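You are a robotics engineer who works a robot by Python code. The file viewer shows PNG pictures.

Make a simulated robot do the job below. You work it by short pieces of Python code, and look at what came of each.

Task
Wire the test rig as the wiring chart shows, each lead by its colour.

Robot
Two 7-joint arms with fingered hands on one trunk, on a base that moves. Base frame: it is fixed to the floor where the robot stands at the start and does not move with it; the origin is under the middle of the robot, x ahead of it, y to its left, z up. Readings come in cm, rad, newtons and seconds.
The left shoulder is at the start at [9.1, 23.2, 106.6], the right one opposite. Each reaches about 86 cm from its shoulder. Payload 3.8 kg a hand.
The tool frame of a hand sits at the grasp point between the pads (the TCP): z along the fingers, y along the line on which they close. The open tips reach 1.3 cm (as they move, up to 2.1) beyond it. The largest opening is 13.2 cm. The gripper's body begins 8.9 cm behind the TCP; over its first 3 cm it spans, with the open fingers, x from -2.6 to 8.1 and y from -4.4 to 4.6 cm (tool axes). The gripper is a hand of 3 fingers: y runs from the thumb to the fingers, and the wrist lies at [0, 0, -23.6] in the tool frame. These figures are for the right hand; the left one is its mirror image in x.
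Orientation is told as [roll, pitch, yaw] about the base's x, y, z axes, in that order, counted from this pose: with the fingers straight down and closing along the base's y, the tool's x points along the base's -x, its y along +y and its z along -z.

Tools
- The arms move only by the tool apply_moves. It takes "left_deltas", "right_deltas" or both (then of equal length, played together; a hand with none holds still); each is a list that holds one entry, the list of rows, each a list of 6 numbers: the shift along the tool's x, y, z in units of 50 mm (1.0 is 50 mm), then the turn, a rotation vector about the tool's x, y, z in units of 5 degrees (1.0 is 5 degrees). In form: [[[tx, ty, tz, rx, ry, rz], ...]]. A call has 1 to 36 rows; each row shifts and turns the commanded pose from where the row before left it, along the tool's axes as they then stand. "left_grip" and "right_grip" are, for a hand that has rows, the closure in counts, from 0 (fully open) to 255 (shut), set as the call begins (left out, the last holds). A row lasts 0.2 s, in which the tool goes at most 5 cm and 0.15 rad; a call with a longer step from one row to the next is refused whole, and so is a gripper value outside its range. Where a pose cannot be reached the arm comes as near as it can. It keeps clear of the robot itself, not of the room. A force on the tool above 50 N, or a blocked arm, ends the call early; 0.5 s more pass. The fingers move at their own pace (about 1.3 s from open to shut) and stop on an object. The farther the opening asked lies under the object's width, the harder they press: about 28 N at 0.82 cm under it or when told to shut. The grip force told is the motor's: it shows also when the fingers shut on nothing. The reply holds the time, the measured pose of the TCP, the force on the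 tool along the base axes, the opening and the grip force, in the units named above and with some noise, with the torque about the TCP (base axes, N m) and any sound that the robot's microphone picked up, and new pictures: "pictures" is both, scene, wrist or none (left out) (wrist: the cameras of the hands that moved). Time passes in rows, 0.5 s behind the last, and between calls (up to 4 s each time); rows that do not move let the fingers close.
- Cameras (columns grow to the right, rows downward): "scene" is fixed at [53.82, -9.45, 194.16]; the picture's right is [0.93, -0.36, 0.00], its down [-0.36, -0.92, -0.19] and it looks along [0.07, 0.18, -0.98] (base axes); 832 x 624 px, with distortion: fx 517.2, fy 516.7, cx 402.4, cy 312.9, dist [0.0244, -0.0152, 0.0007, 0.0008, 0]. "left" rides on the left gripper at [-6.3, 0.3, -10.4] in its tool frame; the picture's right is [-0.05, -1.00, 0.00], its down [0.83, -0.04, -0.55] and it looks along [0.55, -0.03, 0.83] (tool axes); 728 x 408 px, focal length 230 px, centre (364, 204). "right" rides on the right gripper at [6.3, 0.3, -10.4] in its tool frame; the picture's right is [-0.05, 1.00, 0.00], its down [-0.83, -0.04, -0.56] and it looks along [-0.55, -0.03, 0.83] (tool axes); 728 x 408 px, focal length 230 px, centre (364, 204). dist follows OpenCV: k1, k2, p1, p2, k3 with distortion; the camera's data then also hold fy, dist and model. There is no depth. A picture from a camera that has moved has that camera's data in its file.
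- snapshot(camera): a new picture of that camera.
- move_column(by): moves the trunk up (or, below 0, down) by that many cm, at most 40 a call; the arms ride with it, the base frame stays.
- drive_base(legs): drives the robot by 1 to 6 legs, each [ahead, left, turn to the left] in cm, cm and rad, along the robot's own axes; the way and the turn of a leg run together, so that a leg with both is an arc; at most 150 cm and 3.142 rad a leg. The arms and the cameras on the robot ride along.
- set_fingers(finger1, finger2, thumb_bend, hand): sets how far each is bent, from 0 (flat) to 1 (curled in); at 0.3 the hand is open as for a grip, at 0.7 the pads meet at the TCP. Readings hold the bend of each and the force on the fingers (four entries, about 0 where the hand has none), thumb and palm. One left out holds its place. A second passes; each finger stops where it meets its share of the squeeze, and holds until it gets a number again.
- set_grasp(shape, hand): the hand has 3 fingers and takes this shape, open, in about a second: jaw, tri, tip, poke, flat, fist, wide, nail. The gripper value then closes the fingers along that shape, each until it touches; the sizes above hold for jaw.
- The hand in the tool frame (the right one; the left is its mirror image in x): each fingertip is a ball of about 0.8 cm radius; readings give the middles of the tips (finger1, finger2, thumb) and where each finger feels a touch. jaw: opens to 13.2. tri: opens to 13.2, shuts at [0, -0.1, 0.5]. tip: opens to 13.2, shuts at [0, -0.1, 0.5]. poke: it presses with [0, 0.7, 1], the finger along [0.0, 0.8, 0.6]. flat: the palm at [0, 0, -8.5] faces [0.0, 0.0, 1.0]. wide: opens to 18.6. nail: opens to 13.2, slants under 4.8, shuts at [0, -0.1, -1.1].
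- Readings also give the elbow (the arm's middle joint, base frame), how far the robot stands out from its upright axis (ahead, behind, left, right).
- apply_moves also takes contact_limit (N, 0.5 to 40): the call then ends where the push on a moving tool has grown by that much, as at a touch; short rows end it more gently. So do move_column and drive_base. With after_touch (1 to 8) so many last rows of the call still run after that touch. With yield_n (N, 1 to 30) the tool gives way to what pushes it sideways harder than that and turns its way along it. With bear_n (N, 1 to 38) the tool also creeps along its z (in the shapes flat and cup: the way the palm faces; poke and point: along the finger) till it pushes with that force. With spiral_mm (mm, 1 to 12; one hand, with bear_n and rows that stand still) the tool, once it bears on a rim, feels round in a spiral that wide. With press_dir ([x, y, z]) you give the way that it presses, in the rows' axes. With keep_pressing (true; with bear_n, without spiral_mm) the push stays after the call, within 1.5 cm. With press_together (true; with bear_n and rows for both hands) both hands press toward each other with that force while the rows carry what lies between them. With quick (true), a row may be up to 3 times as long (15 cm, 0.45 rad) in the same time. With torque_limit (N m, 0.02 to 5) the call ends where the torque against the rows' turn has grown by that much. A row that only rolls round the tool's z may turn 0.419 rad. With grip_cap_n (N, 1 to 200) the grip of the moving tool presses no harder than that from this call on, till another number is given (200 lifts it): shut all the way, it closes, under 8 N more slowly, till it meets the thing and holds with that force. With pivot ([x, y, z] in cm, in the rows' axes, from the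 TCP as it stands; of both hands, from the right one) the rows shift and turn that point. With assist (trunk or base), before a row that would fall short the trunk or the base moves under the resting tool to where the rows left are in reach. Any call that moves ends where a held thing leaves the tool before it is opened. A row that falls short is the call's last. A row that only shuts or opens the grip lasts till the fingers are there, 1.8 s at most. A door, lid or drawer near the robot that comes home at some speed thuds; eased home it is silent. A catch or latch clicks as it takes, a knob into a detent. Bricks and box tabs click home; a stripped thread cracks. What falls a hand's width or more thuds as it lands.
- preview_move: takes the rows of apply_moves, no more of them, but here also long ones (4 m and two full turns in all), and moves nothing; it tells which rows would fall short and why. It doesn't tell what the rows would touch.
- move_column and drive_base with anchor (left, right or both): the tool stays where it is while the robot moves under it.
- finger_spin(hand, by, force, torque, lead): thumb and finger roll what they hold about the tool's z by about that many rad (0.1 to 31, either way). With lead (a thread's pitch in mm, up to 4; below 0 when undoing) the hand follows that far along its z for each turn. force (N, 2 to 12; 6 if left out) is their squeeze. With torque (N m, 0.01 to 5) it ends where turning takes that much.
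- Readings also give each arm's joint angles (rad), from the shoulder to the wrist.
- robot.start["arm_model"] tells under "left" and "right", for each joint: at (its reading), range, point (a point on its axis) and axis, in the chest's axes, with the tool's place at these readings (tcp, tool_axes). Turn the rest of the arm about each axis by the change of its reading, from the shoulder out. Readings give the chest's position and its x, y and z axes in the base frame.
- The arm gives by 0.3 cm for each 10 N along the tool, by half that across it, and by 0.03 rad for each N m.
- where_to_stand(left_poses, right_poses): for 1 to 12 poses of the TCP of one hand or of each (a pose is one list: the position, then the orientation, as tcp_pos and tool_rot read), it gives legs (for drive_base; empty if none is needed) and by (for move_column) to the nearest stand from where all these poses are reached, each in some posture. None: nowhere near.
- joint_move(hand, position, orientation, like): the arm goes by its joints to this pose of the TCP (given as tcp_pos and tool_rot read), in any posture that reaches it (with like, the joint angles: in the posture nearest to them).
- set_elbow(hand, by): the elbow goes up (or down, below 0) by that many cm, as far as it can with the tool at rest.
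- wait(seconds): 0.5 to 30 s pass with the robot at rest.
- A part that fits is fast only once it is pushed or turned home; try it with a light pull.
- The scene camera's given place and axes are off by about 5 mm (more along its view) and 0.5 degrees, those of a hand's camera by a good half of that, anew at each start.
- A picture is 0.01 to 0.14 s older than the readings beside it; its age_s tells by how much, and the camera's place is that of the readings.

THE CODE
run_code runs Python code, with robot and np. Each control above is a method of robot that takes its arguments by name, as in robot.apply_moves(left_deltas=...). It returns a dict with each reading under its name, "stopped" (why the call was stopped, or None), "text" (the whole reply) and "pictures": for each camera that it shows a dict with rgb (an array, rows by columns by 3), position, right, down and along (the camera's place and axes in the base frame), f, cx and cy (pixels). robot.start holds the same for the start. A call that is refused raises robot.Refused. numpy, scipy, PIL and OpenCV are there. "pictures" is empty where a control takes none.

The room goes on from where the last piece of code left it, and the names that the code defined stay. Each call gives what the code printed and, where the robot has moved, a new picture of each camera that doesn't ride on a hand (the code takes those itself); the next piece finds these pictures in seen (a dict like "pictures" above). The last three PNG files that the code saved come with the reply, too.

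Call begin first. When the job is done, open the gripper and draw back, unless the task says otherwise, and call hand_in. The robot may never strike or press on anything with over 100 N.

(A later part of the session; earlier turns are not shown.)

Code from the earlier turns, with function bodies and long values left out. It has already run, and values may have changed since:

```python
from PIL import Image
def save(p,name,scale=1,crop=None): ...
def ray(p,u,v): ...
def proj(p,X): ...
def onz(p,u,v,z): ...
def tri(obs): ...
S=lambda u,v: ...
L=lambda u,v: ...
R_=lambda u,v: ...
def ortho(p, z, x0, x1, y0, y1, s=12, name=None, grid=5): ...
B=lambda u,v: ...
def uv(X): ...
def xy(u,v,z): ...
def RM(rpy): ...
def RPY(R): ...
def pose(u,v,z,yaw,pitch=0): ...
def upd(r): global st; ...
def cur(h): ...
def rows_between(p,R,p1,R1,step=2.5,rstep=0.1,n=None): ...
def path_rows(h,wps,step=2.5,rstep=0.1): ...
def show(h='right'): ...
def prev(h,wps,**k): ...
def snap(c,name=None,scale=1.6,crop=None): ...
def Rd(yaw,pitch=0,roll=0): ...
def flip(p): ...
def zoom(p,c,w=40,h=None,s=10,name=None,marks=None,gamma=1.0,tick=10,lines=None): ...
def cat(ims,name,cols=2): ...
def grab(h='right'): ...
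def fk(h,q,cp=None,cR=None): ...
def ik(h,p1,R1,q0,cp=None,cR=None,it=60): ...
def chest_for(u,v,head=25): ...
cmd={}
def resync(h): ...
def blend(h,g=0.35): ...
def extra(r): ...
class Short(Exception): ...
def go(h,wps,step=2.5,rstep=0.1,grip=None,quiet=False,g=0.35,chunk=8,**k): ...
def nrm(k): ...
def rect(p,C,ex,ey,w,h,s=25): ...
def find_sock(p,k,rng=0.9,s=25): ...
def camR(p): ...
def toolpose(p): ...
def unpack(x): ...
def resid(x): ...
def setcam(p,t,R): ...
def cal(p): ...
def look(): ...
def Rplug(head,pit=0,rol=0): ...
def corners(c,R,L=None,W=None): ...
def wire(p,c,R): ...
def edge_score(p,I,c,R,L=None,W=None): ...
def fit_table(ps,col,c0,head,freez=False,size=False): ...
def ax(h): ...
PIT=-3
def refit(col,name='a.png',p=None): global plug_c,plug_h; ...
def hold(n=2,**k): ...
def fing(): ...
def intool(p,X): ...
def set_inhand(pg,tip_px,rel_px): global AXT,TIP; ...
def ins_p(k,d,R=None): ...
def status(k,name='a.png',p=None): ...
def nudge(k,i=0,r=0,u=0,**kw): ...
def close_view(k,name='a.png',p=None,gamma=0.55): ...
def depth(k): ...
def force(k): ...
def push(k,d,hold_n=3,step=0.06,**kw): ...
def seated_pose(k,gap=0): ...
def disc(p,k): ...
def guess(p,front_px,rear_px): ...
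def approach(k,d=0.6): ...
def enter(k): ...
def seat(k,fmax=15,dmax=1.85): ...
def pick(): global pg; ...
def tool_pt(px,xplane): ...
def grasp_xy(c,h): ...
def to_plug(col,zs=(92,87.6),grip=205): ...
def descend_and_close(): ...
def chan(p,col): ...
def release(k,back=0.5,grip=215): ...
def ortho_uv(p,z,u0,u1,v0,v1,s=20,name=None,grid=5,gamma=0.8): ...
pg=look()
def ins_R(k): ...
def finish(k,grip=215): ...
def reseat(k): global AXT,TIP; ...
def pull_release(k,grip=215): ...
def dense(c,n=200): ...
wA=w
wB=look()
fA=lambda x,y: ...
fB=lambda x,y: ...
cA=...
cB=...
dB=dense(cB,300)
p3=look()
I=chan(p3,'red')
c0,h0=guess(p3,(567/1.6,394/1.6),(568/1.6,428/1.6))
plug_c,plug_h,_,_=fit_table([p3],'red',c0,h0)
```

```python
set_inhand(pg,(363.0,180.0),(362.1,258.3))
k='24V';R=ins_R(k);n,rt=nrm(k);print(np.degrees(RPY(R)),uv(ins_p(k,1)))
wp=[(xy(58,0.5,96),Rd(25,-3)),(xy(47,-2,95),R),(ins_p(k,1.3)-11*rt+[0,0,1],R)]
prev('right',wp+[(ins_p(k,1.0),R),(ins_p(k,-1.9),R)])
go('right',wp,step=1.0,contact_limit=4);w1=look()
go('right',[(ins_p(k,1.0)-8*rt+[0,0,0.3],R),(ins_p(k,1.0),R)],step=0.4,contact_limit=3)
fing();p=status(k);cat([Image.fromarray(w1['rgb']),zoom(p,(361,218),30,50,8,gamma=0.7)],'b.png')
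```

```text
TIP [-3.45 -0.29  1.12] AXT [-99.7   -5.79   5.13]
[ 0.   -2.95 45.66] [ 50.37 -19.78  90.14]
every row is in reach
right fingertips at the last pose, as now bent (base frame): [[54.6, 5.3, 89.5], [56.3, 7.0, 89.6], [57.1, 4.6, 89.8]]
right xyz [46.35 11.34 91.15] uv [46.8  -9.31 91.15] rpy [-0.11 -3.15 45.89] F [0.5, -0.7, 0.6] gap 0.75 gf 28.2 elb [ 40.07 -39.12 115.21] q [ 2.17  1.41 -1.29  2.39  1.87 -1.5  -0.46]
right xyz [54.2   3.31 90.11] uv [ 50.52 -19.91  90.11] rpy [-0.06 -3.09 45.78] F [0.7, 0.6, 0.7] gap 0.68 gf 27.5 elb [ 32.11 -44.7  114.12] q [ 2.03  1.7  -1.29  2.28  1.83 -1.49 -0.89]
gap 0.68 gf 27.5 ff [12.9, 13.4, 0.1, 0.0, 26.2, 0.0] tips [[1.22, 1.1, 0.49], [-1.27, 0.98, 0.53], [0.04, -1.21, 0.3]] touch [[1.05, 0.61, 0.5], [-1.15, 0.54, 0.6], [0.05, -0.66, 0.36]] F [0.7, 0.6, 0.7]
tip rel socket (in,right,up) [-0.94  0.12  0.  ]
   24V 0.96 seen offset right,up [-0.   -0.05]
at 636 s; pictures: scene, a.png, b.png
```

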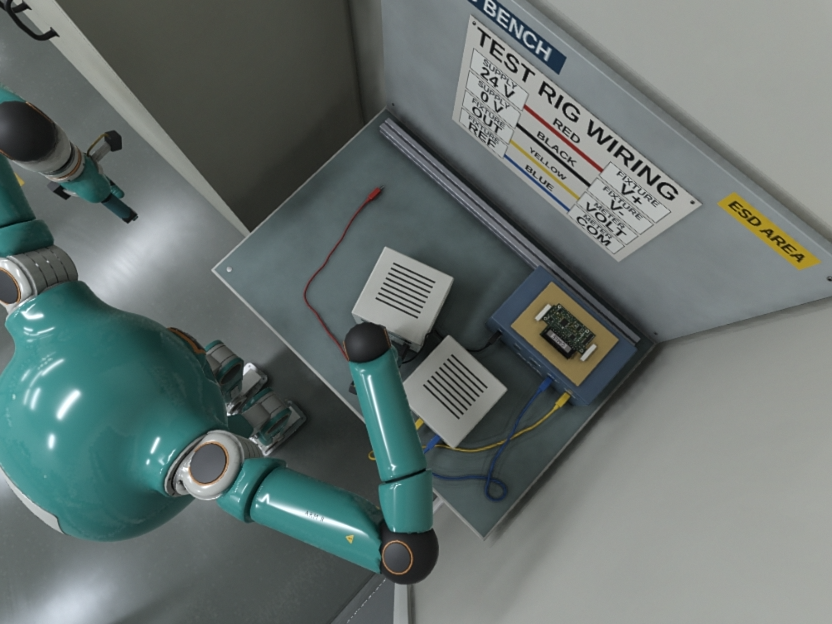

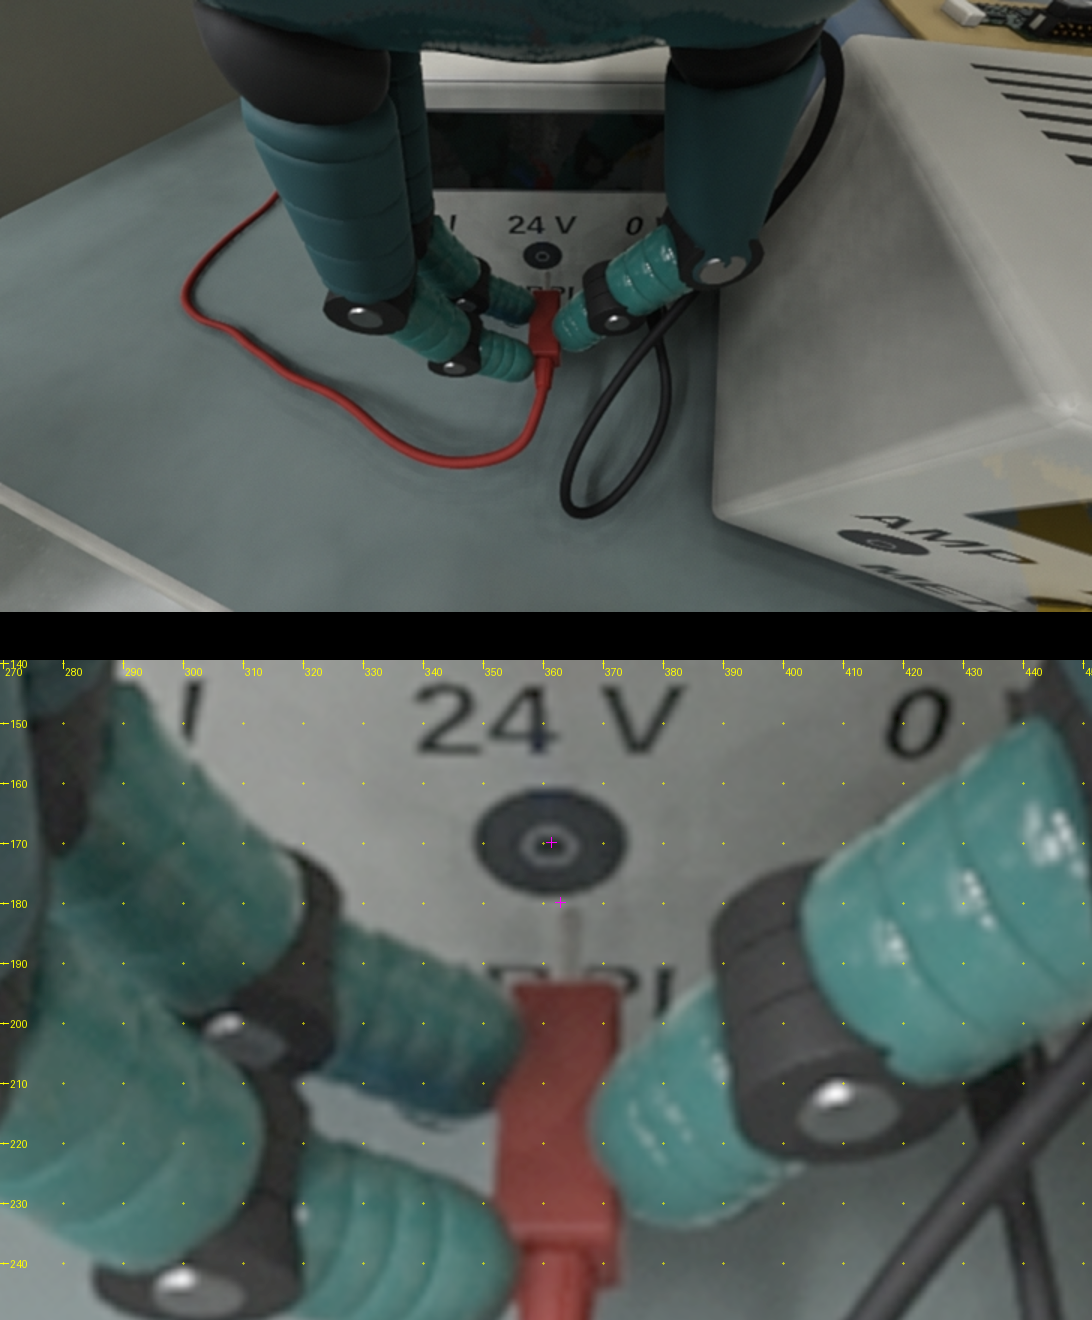

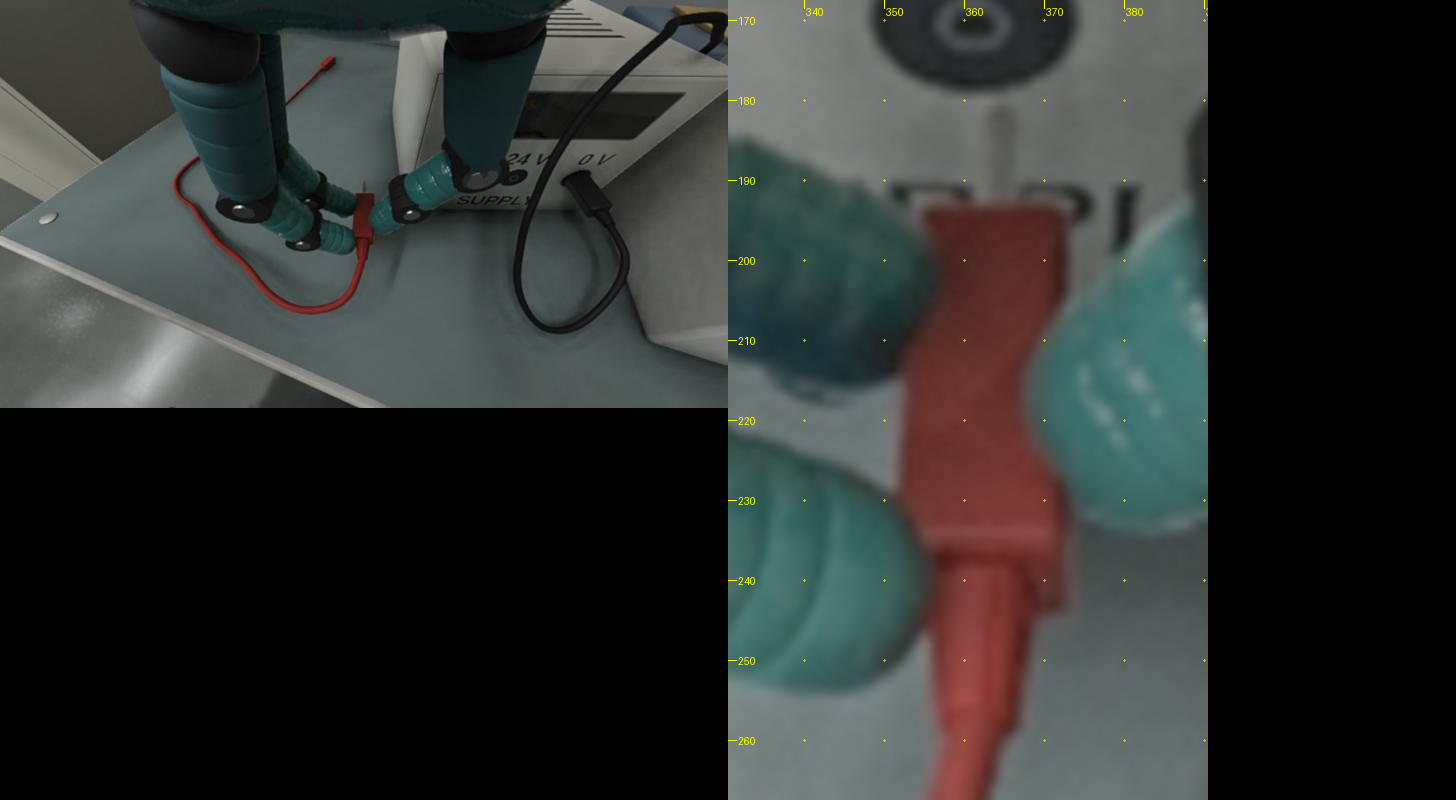

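```python
set_inhand(pg,(364.6,180.3),(361.2,258.3))
R=ins_R(k);go('right',[(ins_p(k,0.9),R)],quiet=True,step=0.4)
ok=False
if enter(k) and depth(k)[0]>0.25:
    ok=seat(k);print(ok)
    close_view(k,'b.png')
fing()
```

```text
TIP [-3.42 -0.39  1.11] AXT [-99.5   -8.58   5.12]
approach 0.94 need right,up [-0.08 -0.02] in -0.55
STOPPED: stopped in row 17 (right hand): the force on the tool changed by as much as was asked; the commanded pose now lies on the row's line, as far along as the tool got
["stopped in row 17 (right hand): the force on the tool changed by as much as was asked; the commanded pose now lies on the row's line, as far along as the tool got"]
depth [0.46 0.15 0.12] [-1.08 -0.45 -0.3 ]
depth [0.48 0.15 0.15] cmd 0.66 F [-3.4  -0.28 -0.45] T [-0.07, 0.03, 0.01] ff [13.6, 13.1, 0.0, 0.1, 26.4, 0.0] [[1.18, 0.62, 0.49], [-1.16, 0.52, 0.47], [0.02, -0.58, 0.43]]
depth [ 0.74 -0.07  0.1 ] cmd 0.86 F [-2.85  0.28 -0.74] T [-0.04, 0.04, 0.0] ff [13.5, 12.9, 0.0, 0.0, 26.3, 0.0] [[1.05, 0.62, 0.55], [-1.15, 0.52, 0.43], [0.05, -0.6, 0.37]]
depth [0.89 0.03 0.06] cmd 1.06 F [-5.15  0.18 -1.32] T [-0.01, 0.06, -0.02] ff [13.8, 12.8, 0.0, 0.1, 26.5, 0.1] [[1.1, 0.61, 0.54], [-1.1, 0.52, 0.53], [0.0, -0.55, 0.36]]
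depth [0.85 0.01 0.06] cmd 1.26 F [-7.43  0.61 -1.08] T [-0.04, 0.01, -0.04] ff [14.1, 12.7, 0.1, 0.0, 27.0, 0.1] [[1.13, 0.57, 0.46], [-1.14, 0.51, 0.59], [0.02, -0.69, 0.43]]
depth [ 1.04 -0.09  0.08] cmd 1.46 F [-9.33  0.54 -0.25] T [-0.05, 0.05, -0.02] ff [14.0, 13.1, 0.0, 0.0, 27.0, 0.1] [[1.12, 0.56, 0.55], [-1.07, 0.52, 0.49], [-0.04, -0.63, 0.46]]
depth [ 1.06 -0.01  0.08] cmd 1.66 F [-12.66   0.83  -0.99] T [-0.05, 0.04, -0.02] ff [14.1, 12.7, 0.0, 0.1, 27.2, 0.0] [[1.15, 0.64, 0.48], [-1.07, 0.55, 0.52], [-0.02, -0.68, 0.3]]
depth [ 1.43 -0.09  0.1 ] cmd 1.86 F [-10.42   1.77  -1.3 ] T [-0.07, 0.04, -0.07] ff [14.2, 12.6, 0.0, 0.1, 27.9, 0.1] [[1.14, 0.61, 0.47], [-1.09, 0.44, 0.46], [-0.06, -0.63, 0.45]]
['heard: snap']
depth [ 1.52 -0.06  0.23] cmd 2.06 F [-11.21   1.48  -1.02] T [-0.06, 0.06, -0.08] ff [14.1, 13.1, 0.1, 0.0, 28.1, 0.0] [[1.13, 0.59, 0.5], [-1.07, 0.5, 0.54], [0.04, -0.7, 0.47]]
True
tip rel socket (in,right,up) [ 1.58 -0.05  0.13]
  seen 0.55 [-0.    0.29] px [364.66 197.72]  => move right,up [0.05 0.17]
gap 0.65 gf 28.3 ff [14.1, 13.1, 0.1, 0.0, 28.1, 0.0] tips [[1.22, 1.1, 0.49], [-1.25, 0.95, 0.67], [0.04, -1.21, 0.3]] touch [[1.13, 0.59, 0.5], [-1.07, 0.5, 0.54], [0.04, -0.7, 0.47]] F [-7.29, -8.65, -1.02]
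at 653 s; pictures: scene, a.png, b.png
```

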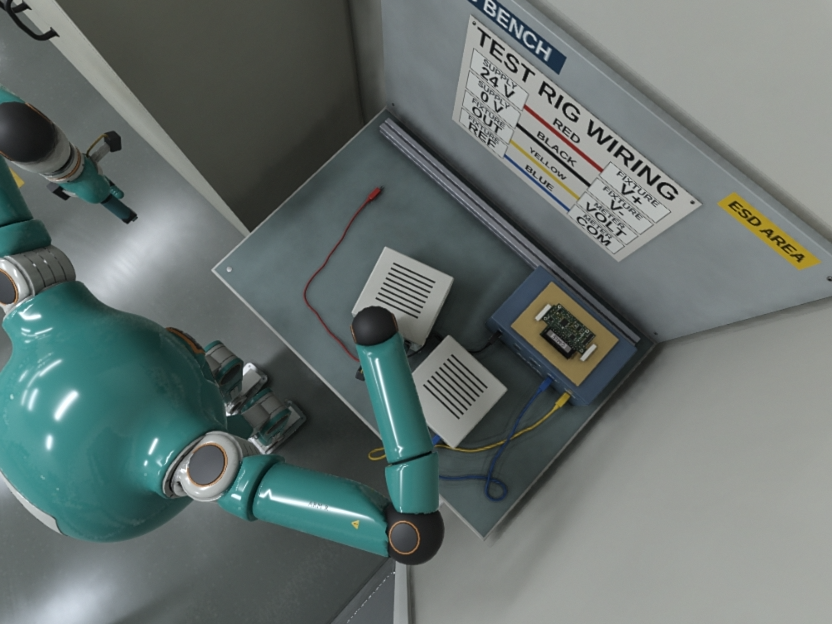

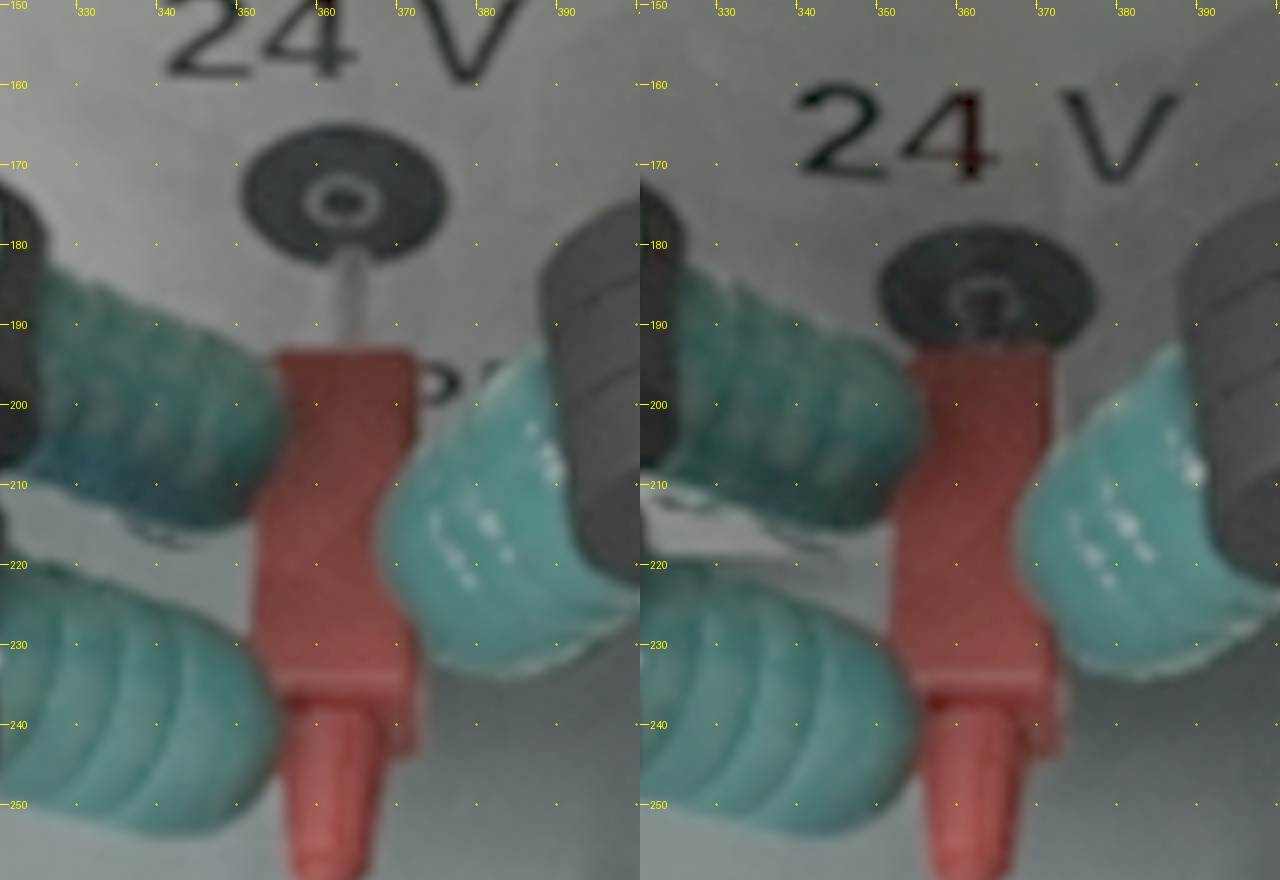

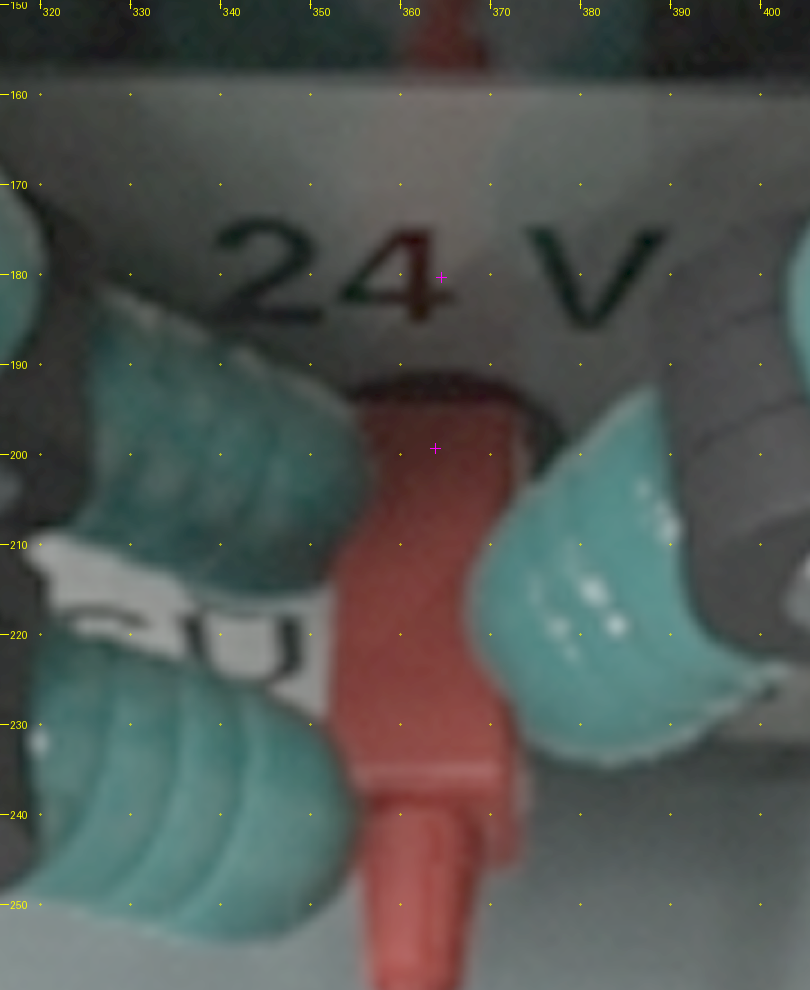

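```python
finish(k)
go('right',[(cmd['right'][0]+[0,0,3]-1.0*n-1.5*rt,None),(xy(50,-14,103),Rd(42,-5))],step=0.8,contact_limit=3)
w=look()
wp=[(xy(62,-2,103),Rd(35,-5)),(xy(72,5,98),Rd(25,-6))];prev('right',wp)
go('right',wp,step=2,grip=200)
p3=look();cat([Image.fromarray(q['rgb']) for q in (w,p3)],'b.png',1)
```

```text
depth [ 1.54 -0.07  0.21] cmd 2.18 F [-14.45   1.74  -0.81] T [-0.1, 0.03, -0.07] ff [14.1, 13.1, 0.0, 0.2, 28.2, 0.1] [[1.04, 0.59, 0.53], [-1.02, 0.51, 0.47], [0.01, -0.67, 0.42]]
depth [ 1.49 -0.06  0.23] cmd 1.73 F [-5.92  0.37 -2.11] T [-0.05, 0.05, -0.07] ff [14.1, 13.1, 0.1, 0.0, 27.1, 0.0] [[1.1, 0.59, 0.49], [-1.11, 0.54, 0.5], [-0.02, -0.73, 0.42]]
depth [ 1.47 -0.07  0.24] cmd 1.64 F [-3.33  1.37 -2.23] T [-0.07, 0.05, -0.01] ff [13.7, 12.8, 0.0, 0.0, 27.3, 0.0] [[1.09, 0.62, 0.5], [-1.13, 0.53, 0.43], [-0.04, -0.69, 0.4]]
depth [ 1.46 -0.06  0.25] cmd 1.55 F [-1.45  0.49 -2.76] T [-0.05, 0.01, -0.04] ff [13.8, 13.1, 0.0, 0.0, 26.6, 0.0] [[1.16, 0.67, 0.38], [-1.07, 0.59, 0.57], [0.06, -0.75, 0.36]]
depth [ 1.46 -0.06  0.25] cmd 1.46 F [-1.41  0.49 -3.12] T [-0.01, 0.04, -0.03] ff [13.8, 13.1, 0.0, 0.0, 26.4, 0.1] [[1.04, 0.6, 0.52], [-1.13, 0.45, 0.48], [-0.02, -0.72, 0.41]]
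depth [ 1.36  0.01 -0.09] cmd 1.37 F [ 1.02 -0.88 -1.39] T [-0.01, 0.02, 0.01] ff [13.3, 13.8, 0.0, 0.0, 26.3, 0.0] [[0.98, 0.56, 0.51], [-1.08, 0.54, 0.46], [0.05, -0.55, 0.37]]
depth [ 1.35  0.   -0.08] cmd 1.28 F [ 3.   -0.16 -2.26] T [0.0, 0.03, -0.05] ff [12.8, 13.5, 0.0, 0.1, 26.3, 0.0] [[1.0, 0.63, 0.53], [-1.11, 0.53, 0.45], [0.04, -0.73, 0.39]]
depth [ 1.51 -0.11 -0.05] cmd 1.83 F [-7.28  0.92 -2.37] T [-0.03, 0.04, -0.05] ff [14.0, 12.8, 0.0, 0.0, 27.4, 0.1] [[1.08, 0.62, 0.5], [-1.05, 0.48, 0.49], [-0.01, -0.68, 0.43]]
depth [ 1.47 -0.1  -0.06] cmd 1.43 F [-1.04  0.11 -1.89] T [-0.01, -0.01, -0.03] ff [13.6, 13.2, 0.0, 0.1, 26.7, 0.0] [[1.1, 0.63, 0.5], [-1.12, 0.53, 0.54], [-0.01, -0.67, 0.43]]
gap 2.14 gf 0.1 ff [0.0, 0.1, 0.1, 0.0, 0.0, 0.0] tips [[1.21, 1.93, 0.56], [-1.17, 1.97, 0.49], [0.04, -1.9, 0.42]] touch None F [-0.2, -0.34, -0.31]
right xyz [ 51.11   8.51 103.14] uv [ 49.92 -13.89 103.14] rpy [ 0.4  -4.7  41.88] F [0.9, -0.2, 1.1] gap 2.14 gf 0.0 elb [ 36.69 -40.65 118.26] q [ 2.28  1.5  -1.13  2.13  2.06 -1.75 -0.64]
every row is in reach
right fingertips at the last pose, as now bent (base frame): [[61.3, 36.3, 97.2], [63.5, 37.3, 97.5], [64.0, 33.4, 97.5]]
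right xyz [63.16 35.09 97.94] uv [72.07  5.11 97.94] rpy [ 0.17 -5.73 25.04] F [0.2, -0.4, 0.4] gap 2.85 gf 0.0 elb [ 50.35 -16.88 115.32] q [ 2.32  0.64 -1.35  1.05  1.72 -1.69 -0.64]
at 679 s; pictures: scene, a.png, b.png
```

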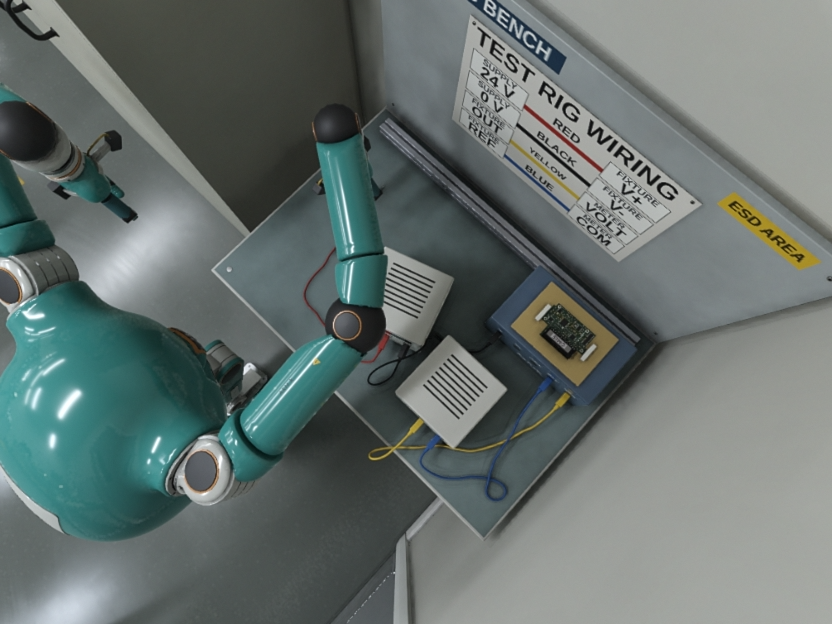

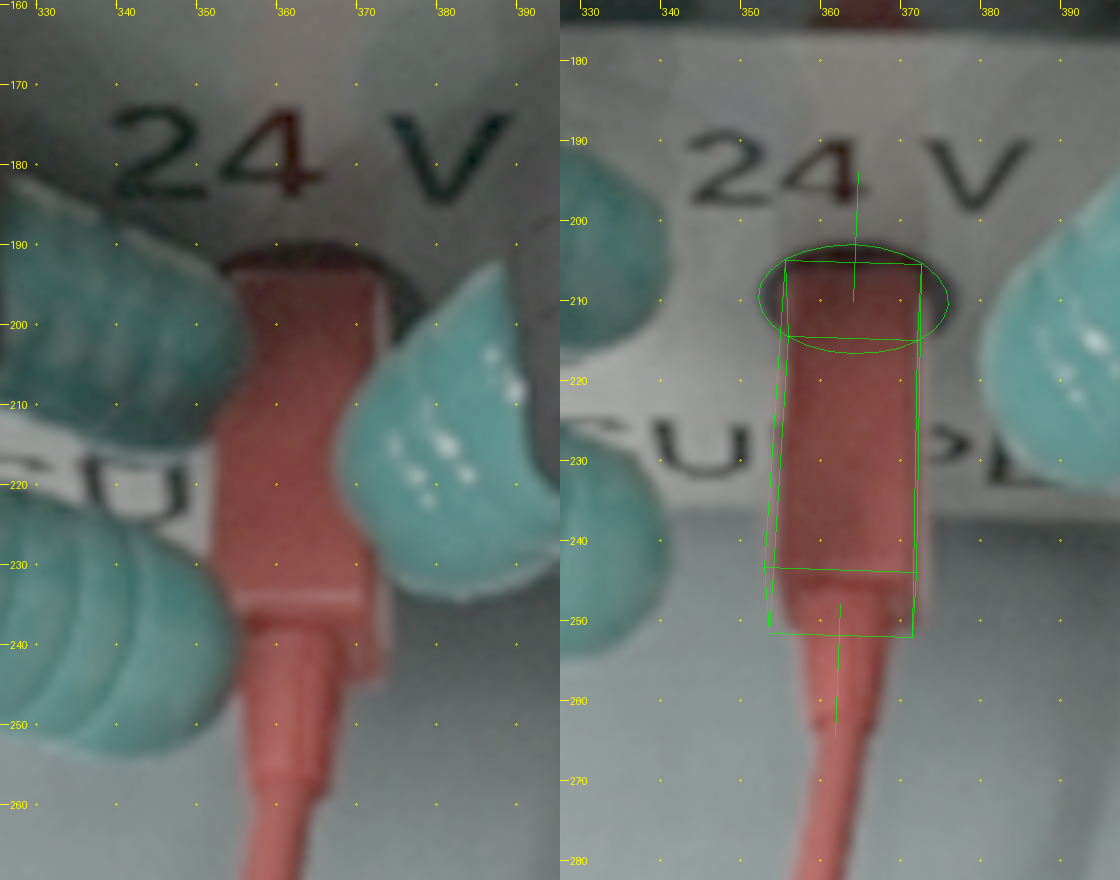

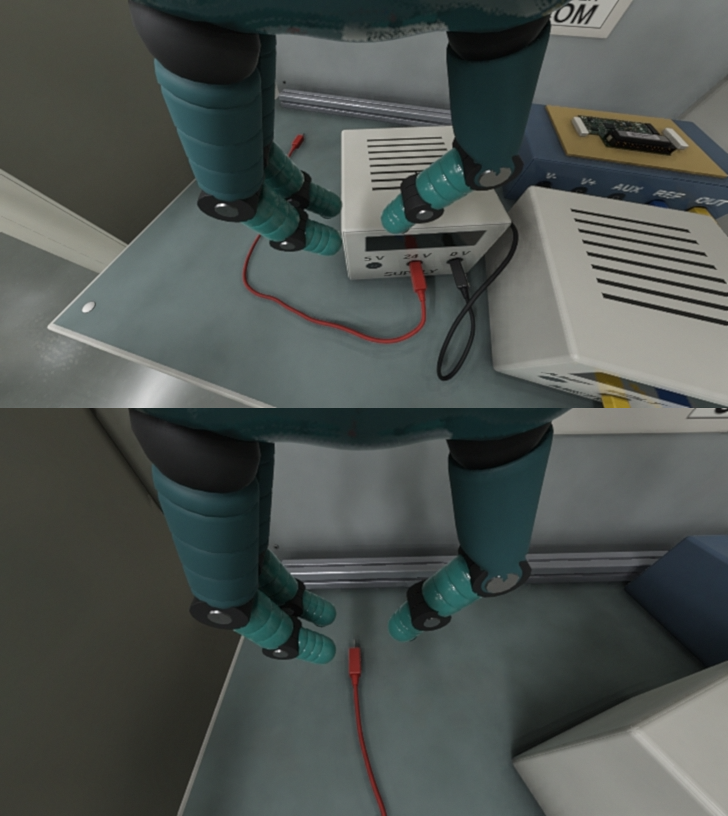

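```python
c0,h0=guess(p3,(354.5,651-408),(355.5,671-408));plug_c,plug_h,_,_=fit_table([p3],'red',c0,h0);print(uv(c0),h0,uv(plug_c),plug_h)
SH=0.41
prev('right',[(np.r_[grasp_xy(plug_c,plug_h),86.3],Rd(plug_h,PIT))])
if to_plug('red',zs=(91,87.6),grip=208): pick()
```

```text
[76.26  5.62 85.66] 26.06614219484423 [76.11  5.64 85.66] 24.414875047102658
every row is in reach
right fingertips at the last pose, as now bent (base frame): [[64.2, 38.6, 85.7], [66.4, 39.6, 85.8], [67.2, 35.0, 85.9]]
refit [76.13  5.75 85.66] 24.6 d [-0.02  0.1   0.  ]
refit [76.02  5.7  85.66] 24.4 d [-0.08 -0.09  0.  ]
STOPPED: stopped in row 12 (right hand): the force on the tool changed by as much as was asked; the commanded pose now lies on the row's line, as far along as the tool got
["stopped in row 12 (right hand): the force on the tool changed by as much as was asked; the commanded pose now lies on the row's line, as far along as the tool got"]
right xyz [66.12 37.14 86.59] uv [75.62  5.72 86.59] rpy [-0.17 -3.04 24.58] F [0.3, -0.2, 2.3] gap 2.23 gf 0.0 elb [ 51.16 -13.25 109.06] q [ 2.16  0.48 -1.4   0.81  1.66 -1.56 -0.77]
gap 2.23 gf 0.0 ff [1.5, 0.0, 0.0, 0.0, 0.0, 0.0] tips [[1.19, 1.99, 0.53], [-1.19, 1.94, 0.65], [-0.01, -2.15, 0.39]] touch [[1.64, 1.85, 1.49], None, None] F [0.3, -0.2, 2.3]
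gap 0.6 gf 5.6 ff [4.0, 3.4, 0.1, 0.1, 5.8, 0.0] tips [[1.15, 1.31, 0.61], [-1.22, 1.12, 0.73], [-0.02, -1.2, 0.42]] touch [[1.31, 0.82, 1.0], [-1.13, 0.56, 0.65], [0.06, -0.58, 0.49]] F [-0.22, 1.24, 2.53]
gap 0.52 gf 27.9 ff [13.9, 14.6, 0.0, 0.1, 26.9, 0.0] tips [[1.17, 1.29, 0.49], [-1.21, 1.03, 0.66], [-0.06, -1.14, 0.43]] touch [[0.99, 0.83, 0.57], [-1.06, 0.61, 0.51], [-0.07, -0.51, 0.41]] F [-0.42, 0.39, 1.91]
right xyz [66.08 37.19 89.5 ] uv [75.61  5.78 89.5 ] rpy [-0.11 -3.04 24.52] F [-0.6, 0.2, -0.7] gap 0.52 gf 28.0 elb [ 51.15 -12.87 110.6 ] q [ 2.2   0.48 -1.38  0.79  1.67 -1.61 -0.78]
gap 0.52 gf 28.0 ff [12.9, 14.4, 0.1, 0.0, 27.3, 0.0] tips [[1.17, 1.29, 0.49], [-1.21, 1.03, 0.66], [-0.06, -1.14, 0.43]] touch [[0.97, 0.74, 0.54], [-1.12, 0.59, 0.44], [-0.06, -0.54, 0.44]] F [-0.6, 0.2, -0.7]
at 692 s; pictures: scene, b.png, a.png
```

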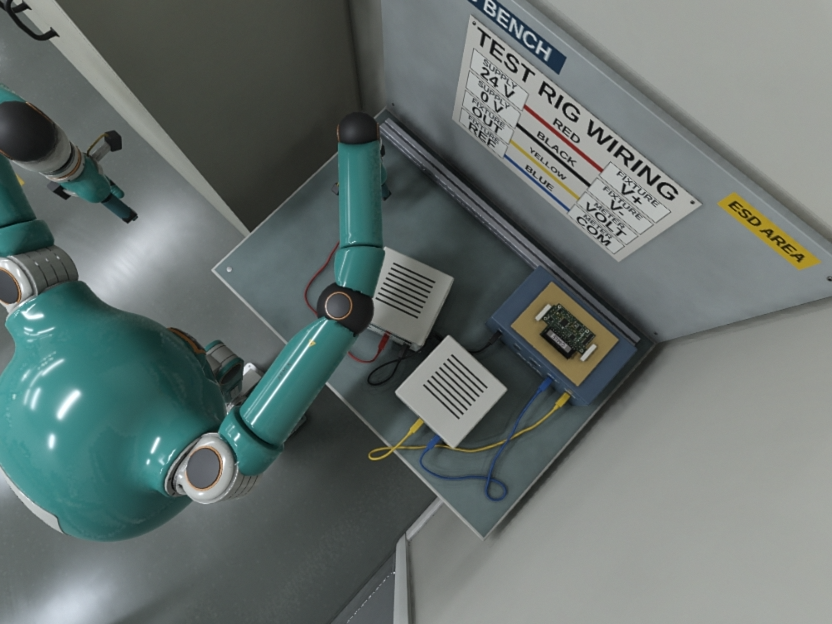

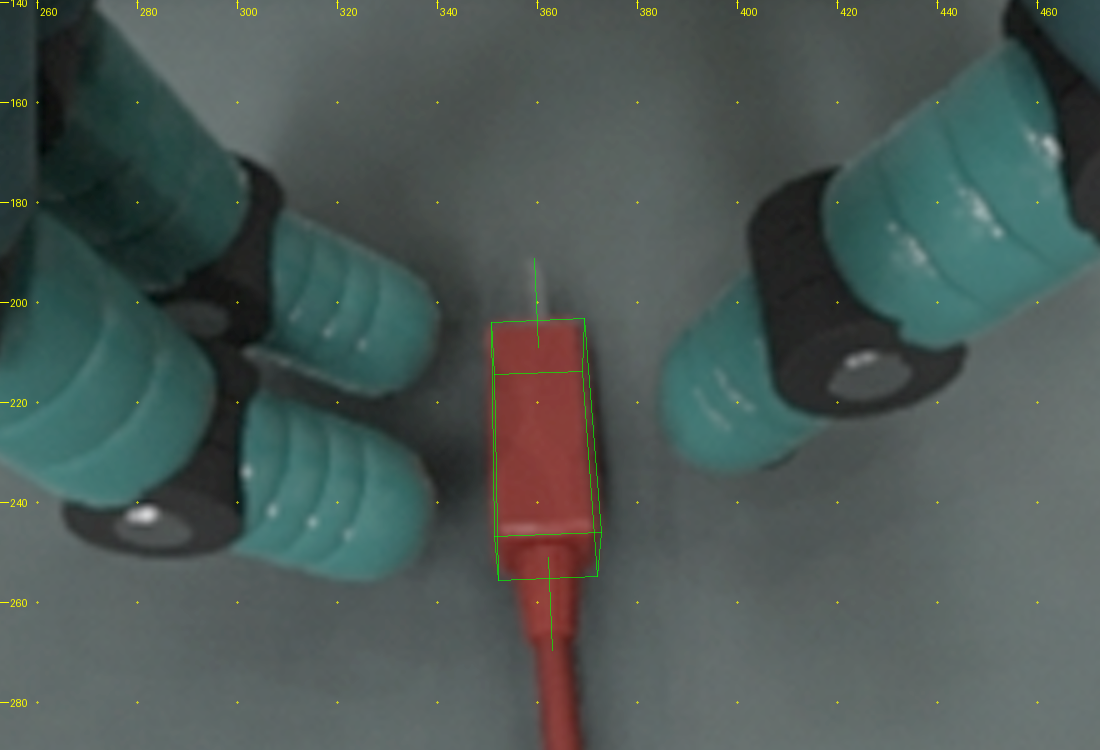

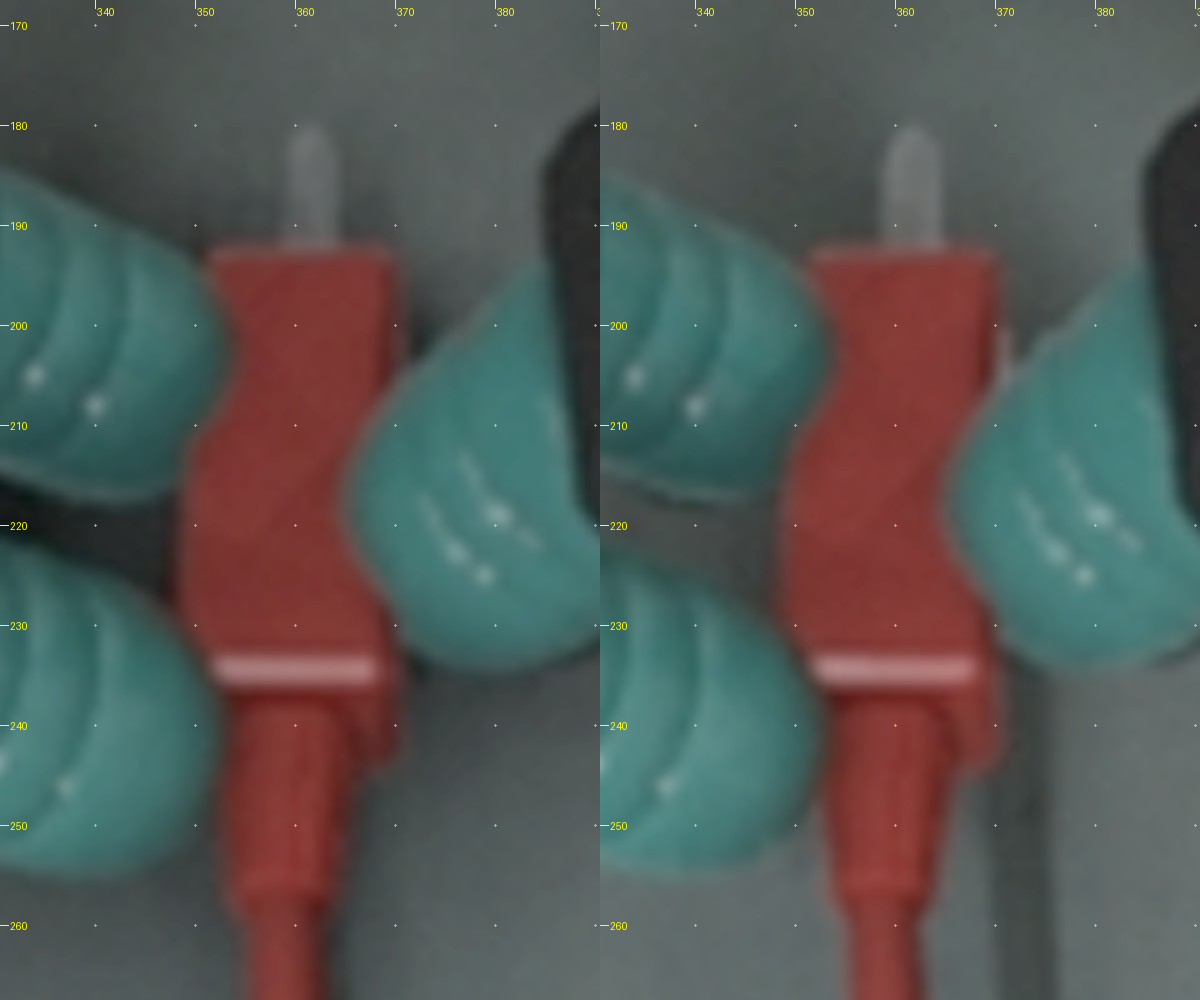

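```python
set_inhand(pg,(361.8,180.0),(358.4,258))
k='V+';R=ins_R(k);n,rt=nrm(k);print(np.degrees(RPY(R)),uv(ins_p(k,1.3)))
wp=[(xy(71,4,98),Rd(25,-6)),(xy(60,-4,109),Rd(30,-12)),(xy(49,-18,113),Rd(35,-14)),(xy(45,-37,110),Rd(30,-14))]
prev('right',wp+[(xy(54,-41,104),Rd(25,-10)),(ins_p(k,1.3)+[0,0,11],R),(ins_p(k,1.3),R)])
go('right',wp,step=1.3,rstep=0.08);fing();s1=snap('scene');w1=look()
go('right',[(xy(54,-41,104),Rd(25,-10))],step=1.0,contact_limit=3);fing();w2=look()
save(s1,'b.png',2.5,(230,200,560,520));cat([Image.fromarray(q['rgb']) for q in (w1,w2)],'a.png',1)
```

```text
TIP [-3.44 -0.21  1.1 ] AXT [-99.55  -7.86   5.26]
[-0.   -3.02 29.1 ] [ 66.02 -39.45  90.07]
every row is in reach
right fingertips at the last pose, as now bent (base frame): [[74.7, -7.3, 89.4], [76.9, -6.3, 89.4], [76.9, -8.9, 89.6]]
right xyz [ 56.18 -14.5  109.83] uv [ 44.79 -36.88 109.83] rpy [ -0.06 -14.04  29.85] F [0.3, 0.0, 0.1] gap 0.56 gf 19.2 elb [ 17.71 -47.2  114.01] q [ 2.35  2.14 -1.09  1.96  2.02 -1.97 -1.18]
gap 0.56 gf 19.2 ff [9.2, 11.3, 0.0, 0.1, 20.6, 0.0] tips [[1.17, 1.29, 0.49], [-1.21, 1.03, 0.66], [-0.06, -1.14, 0.43]] touch [[0.95, 0.82, 0.59], [-1.06, 0.6, 0.49], [-0.12, -0.51, 0.46]] F [0.3, 0.0, 0.1]
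right xyz [ 66.19 -14.48 103.92] uv [ 53.87 -41.1  103.92] rpy [  0.06 -10.2   24.69] F [0.1, 0.1, 0.4] gap 0.56 gf 19.9 elb [ 22.82 -46.49 114.98] q [ 2.17  1.99 -1.23  1.73  1.86 -1.78 -1.27]
gap 0.56 gf 19.9 ff [9.2, 11.2, 0.1, 0.0, 20.4, 0.1] tips [[1.17, 1.29, 0.49], [-1.21, 1.03, 0.66], [-0.06, -1.14, 0.43]] touch [[0.98, 0.8, 0.46], [-1.06, 0.57, 0.44], [-0.11, -0.5, 0.36]] F [0.1, 0.1, 0.4]
at 708 s; pictures: scene, b.png, a.png
```

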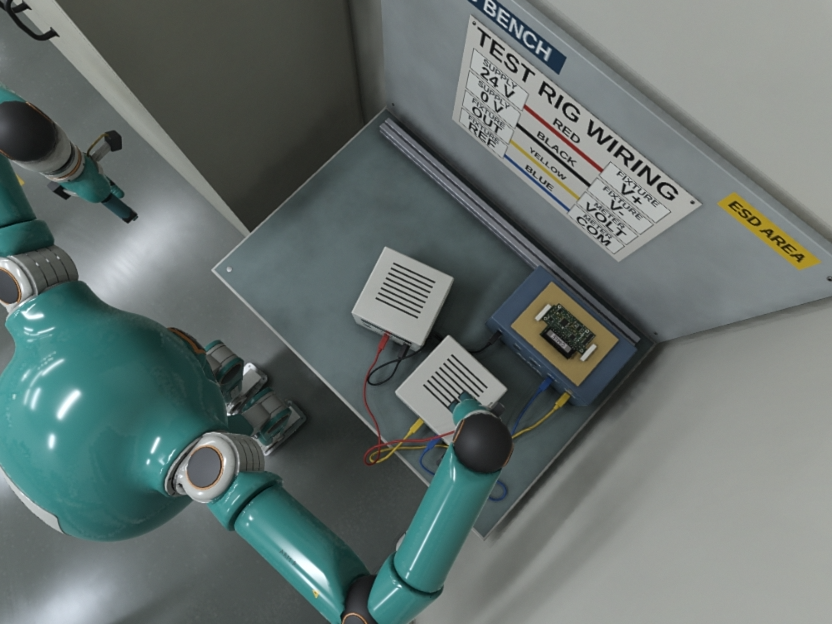

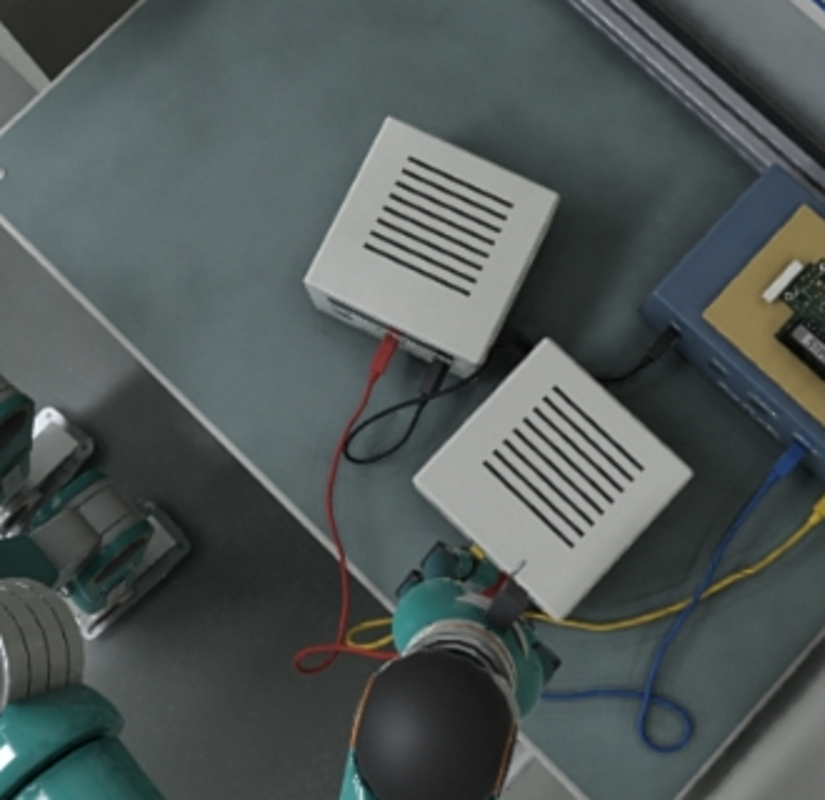

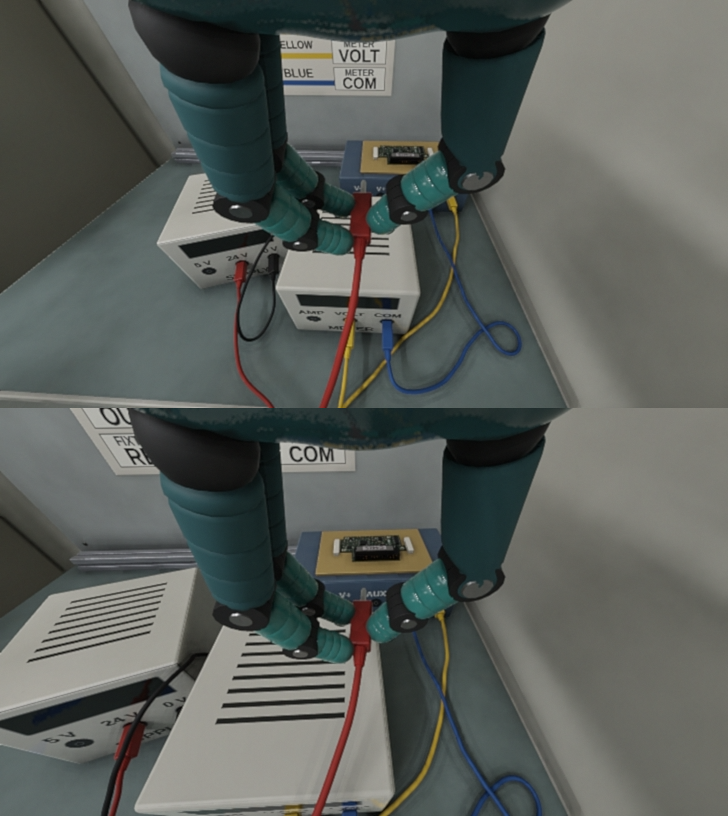

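```python
r=go('right',[(ins_p(k,1.3)+[0,0,11],R)],step=0.8,contact_limit=3);fing();w1=look();s1=snap('scene')
if not r['stopped']:
    go('right',[(ins_p(k,1.3),R)],step=0.4,contact_limit=3)
    fing();p=status(k);cat([Image.fromarray(w1['rgb']),zoom(p,(361,218),30,50,8,gamma=0.5)],'b.png')
```

```text
right xyz [ 76.44  -7.97 100.97] uv [ 65.91 -39.53 100.97] rpy [ 0.17 -2.92 29.05] F [0.6, -0.2, -0.4] gap 0.56 gf 19.4 elb [ 36.39 -41.66 115.33] q [ 2.2   1.54 -1.36  1.2   1.76 -1.82 -1.46]
gap 0.56 gf 19.4 ff [9.4, 11.2, 0.1, 0.0, 20.3, 0.0] tips [[1.17, 1.29, 0.49], [-1.21, 1.03, 0.66], [-0.06, -1.14, 0.43]] touch [[1.05, 0.8, 0.48], [-1.07, 0.58, 0.54], [-0.12, -0.46, 0.44]] F [0.6, -0.2, -0.4]
right xyz [76.42 -7.8  89.96] uv [ 65.96 -39.37  89.96] rpy [ 0.17 -2.92 29.05] F [0.5, 0.1, 0.2] gap 0.57 gf 19.5 elb [ 35.12 -43.47 112.31] q [ 1.96  1.6  -1.39  1.37  1.78 -1.54 -1.41]
gap 0.57 gf 19.5 ff [10.0, 10.8, 0.0, 0.0, 20.5, 0.0] tips [[1.17, 1.17, 0.51], [-1.16, 1.09, 0.51], [-0.06, -1.14, 0.43]] touch [[0.85, 0.75, 0.52], [-1.05, 0.53, 0.53], [-0.09, -0.63, 0.39]] F [0.5, 0.1, 0.2]
tip rel socket (in,right,up) [-1.35 -0.02 -0.05]
   V+ 0.93 seen offset right,up [-0.    0.06]
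at 720 s; pictures: scene, a.png, b.png
```

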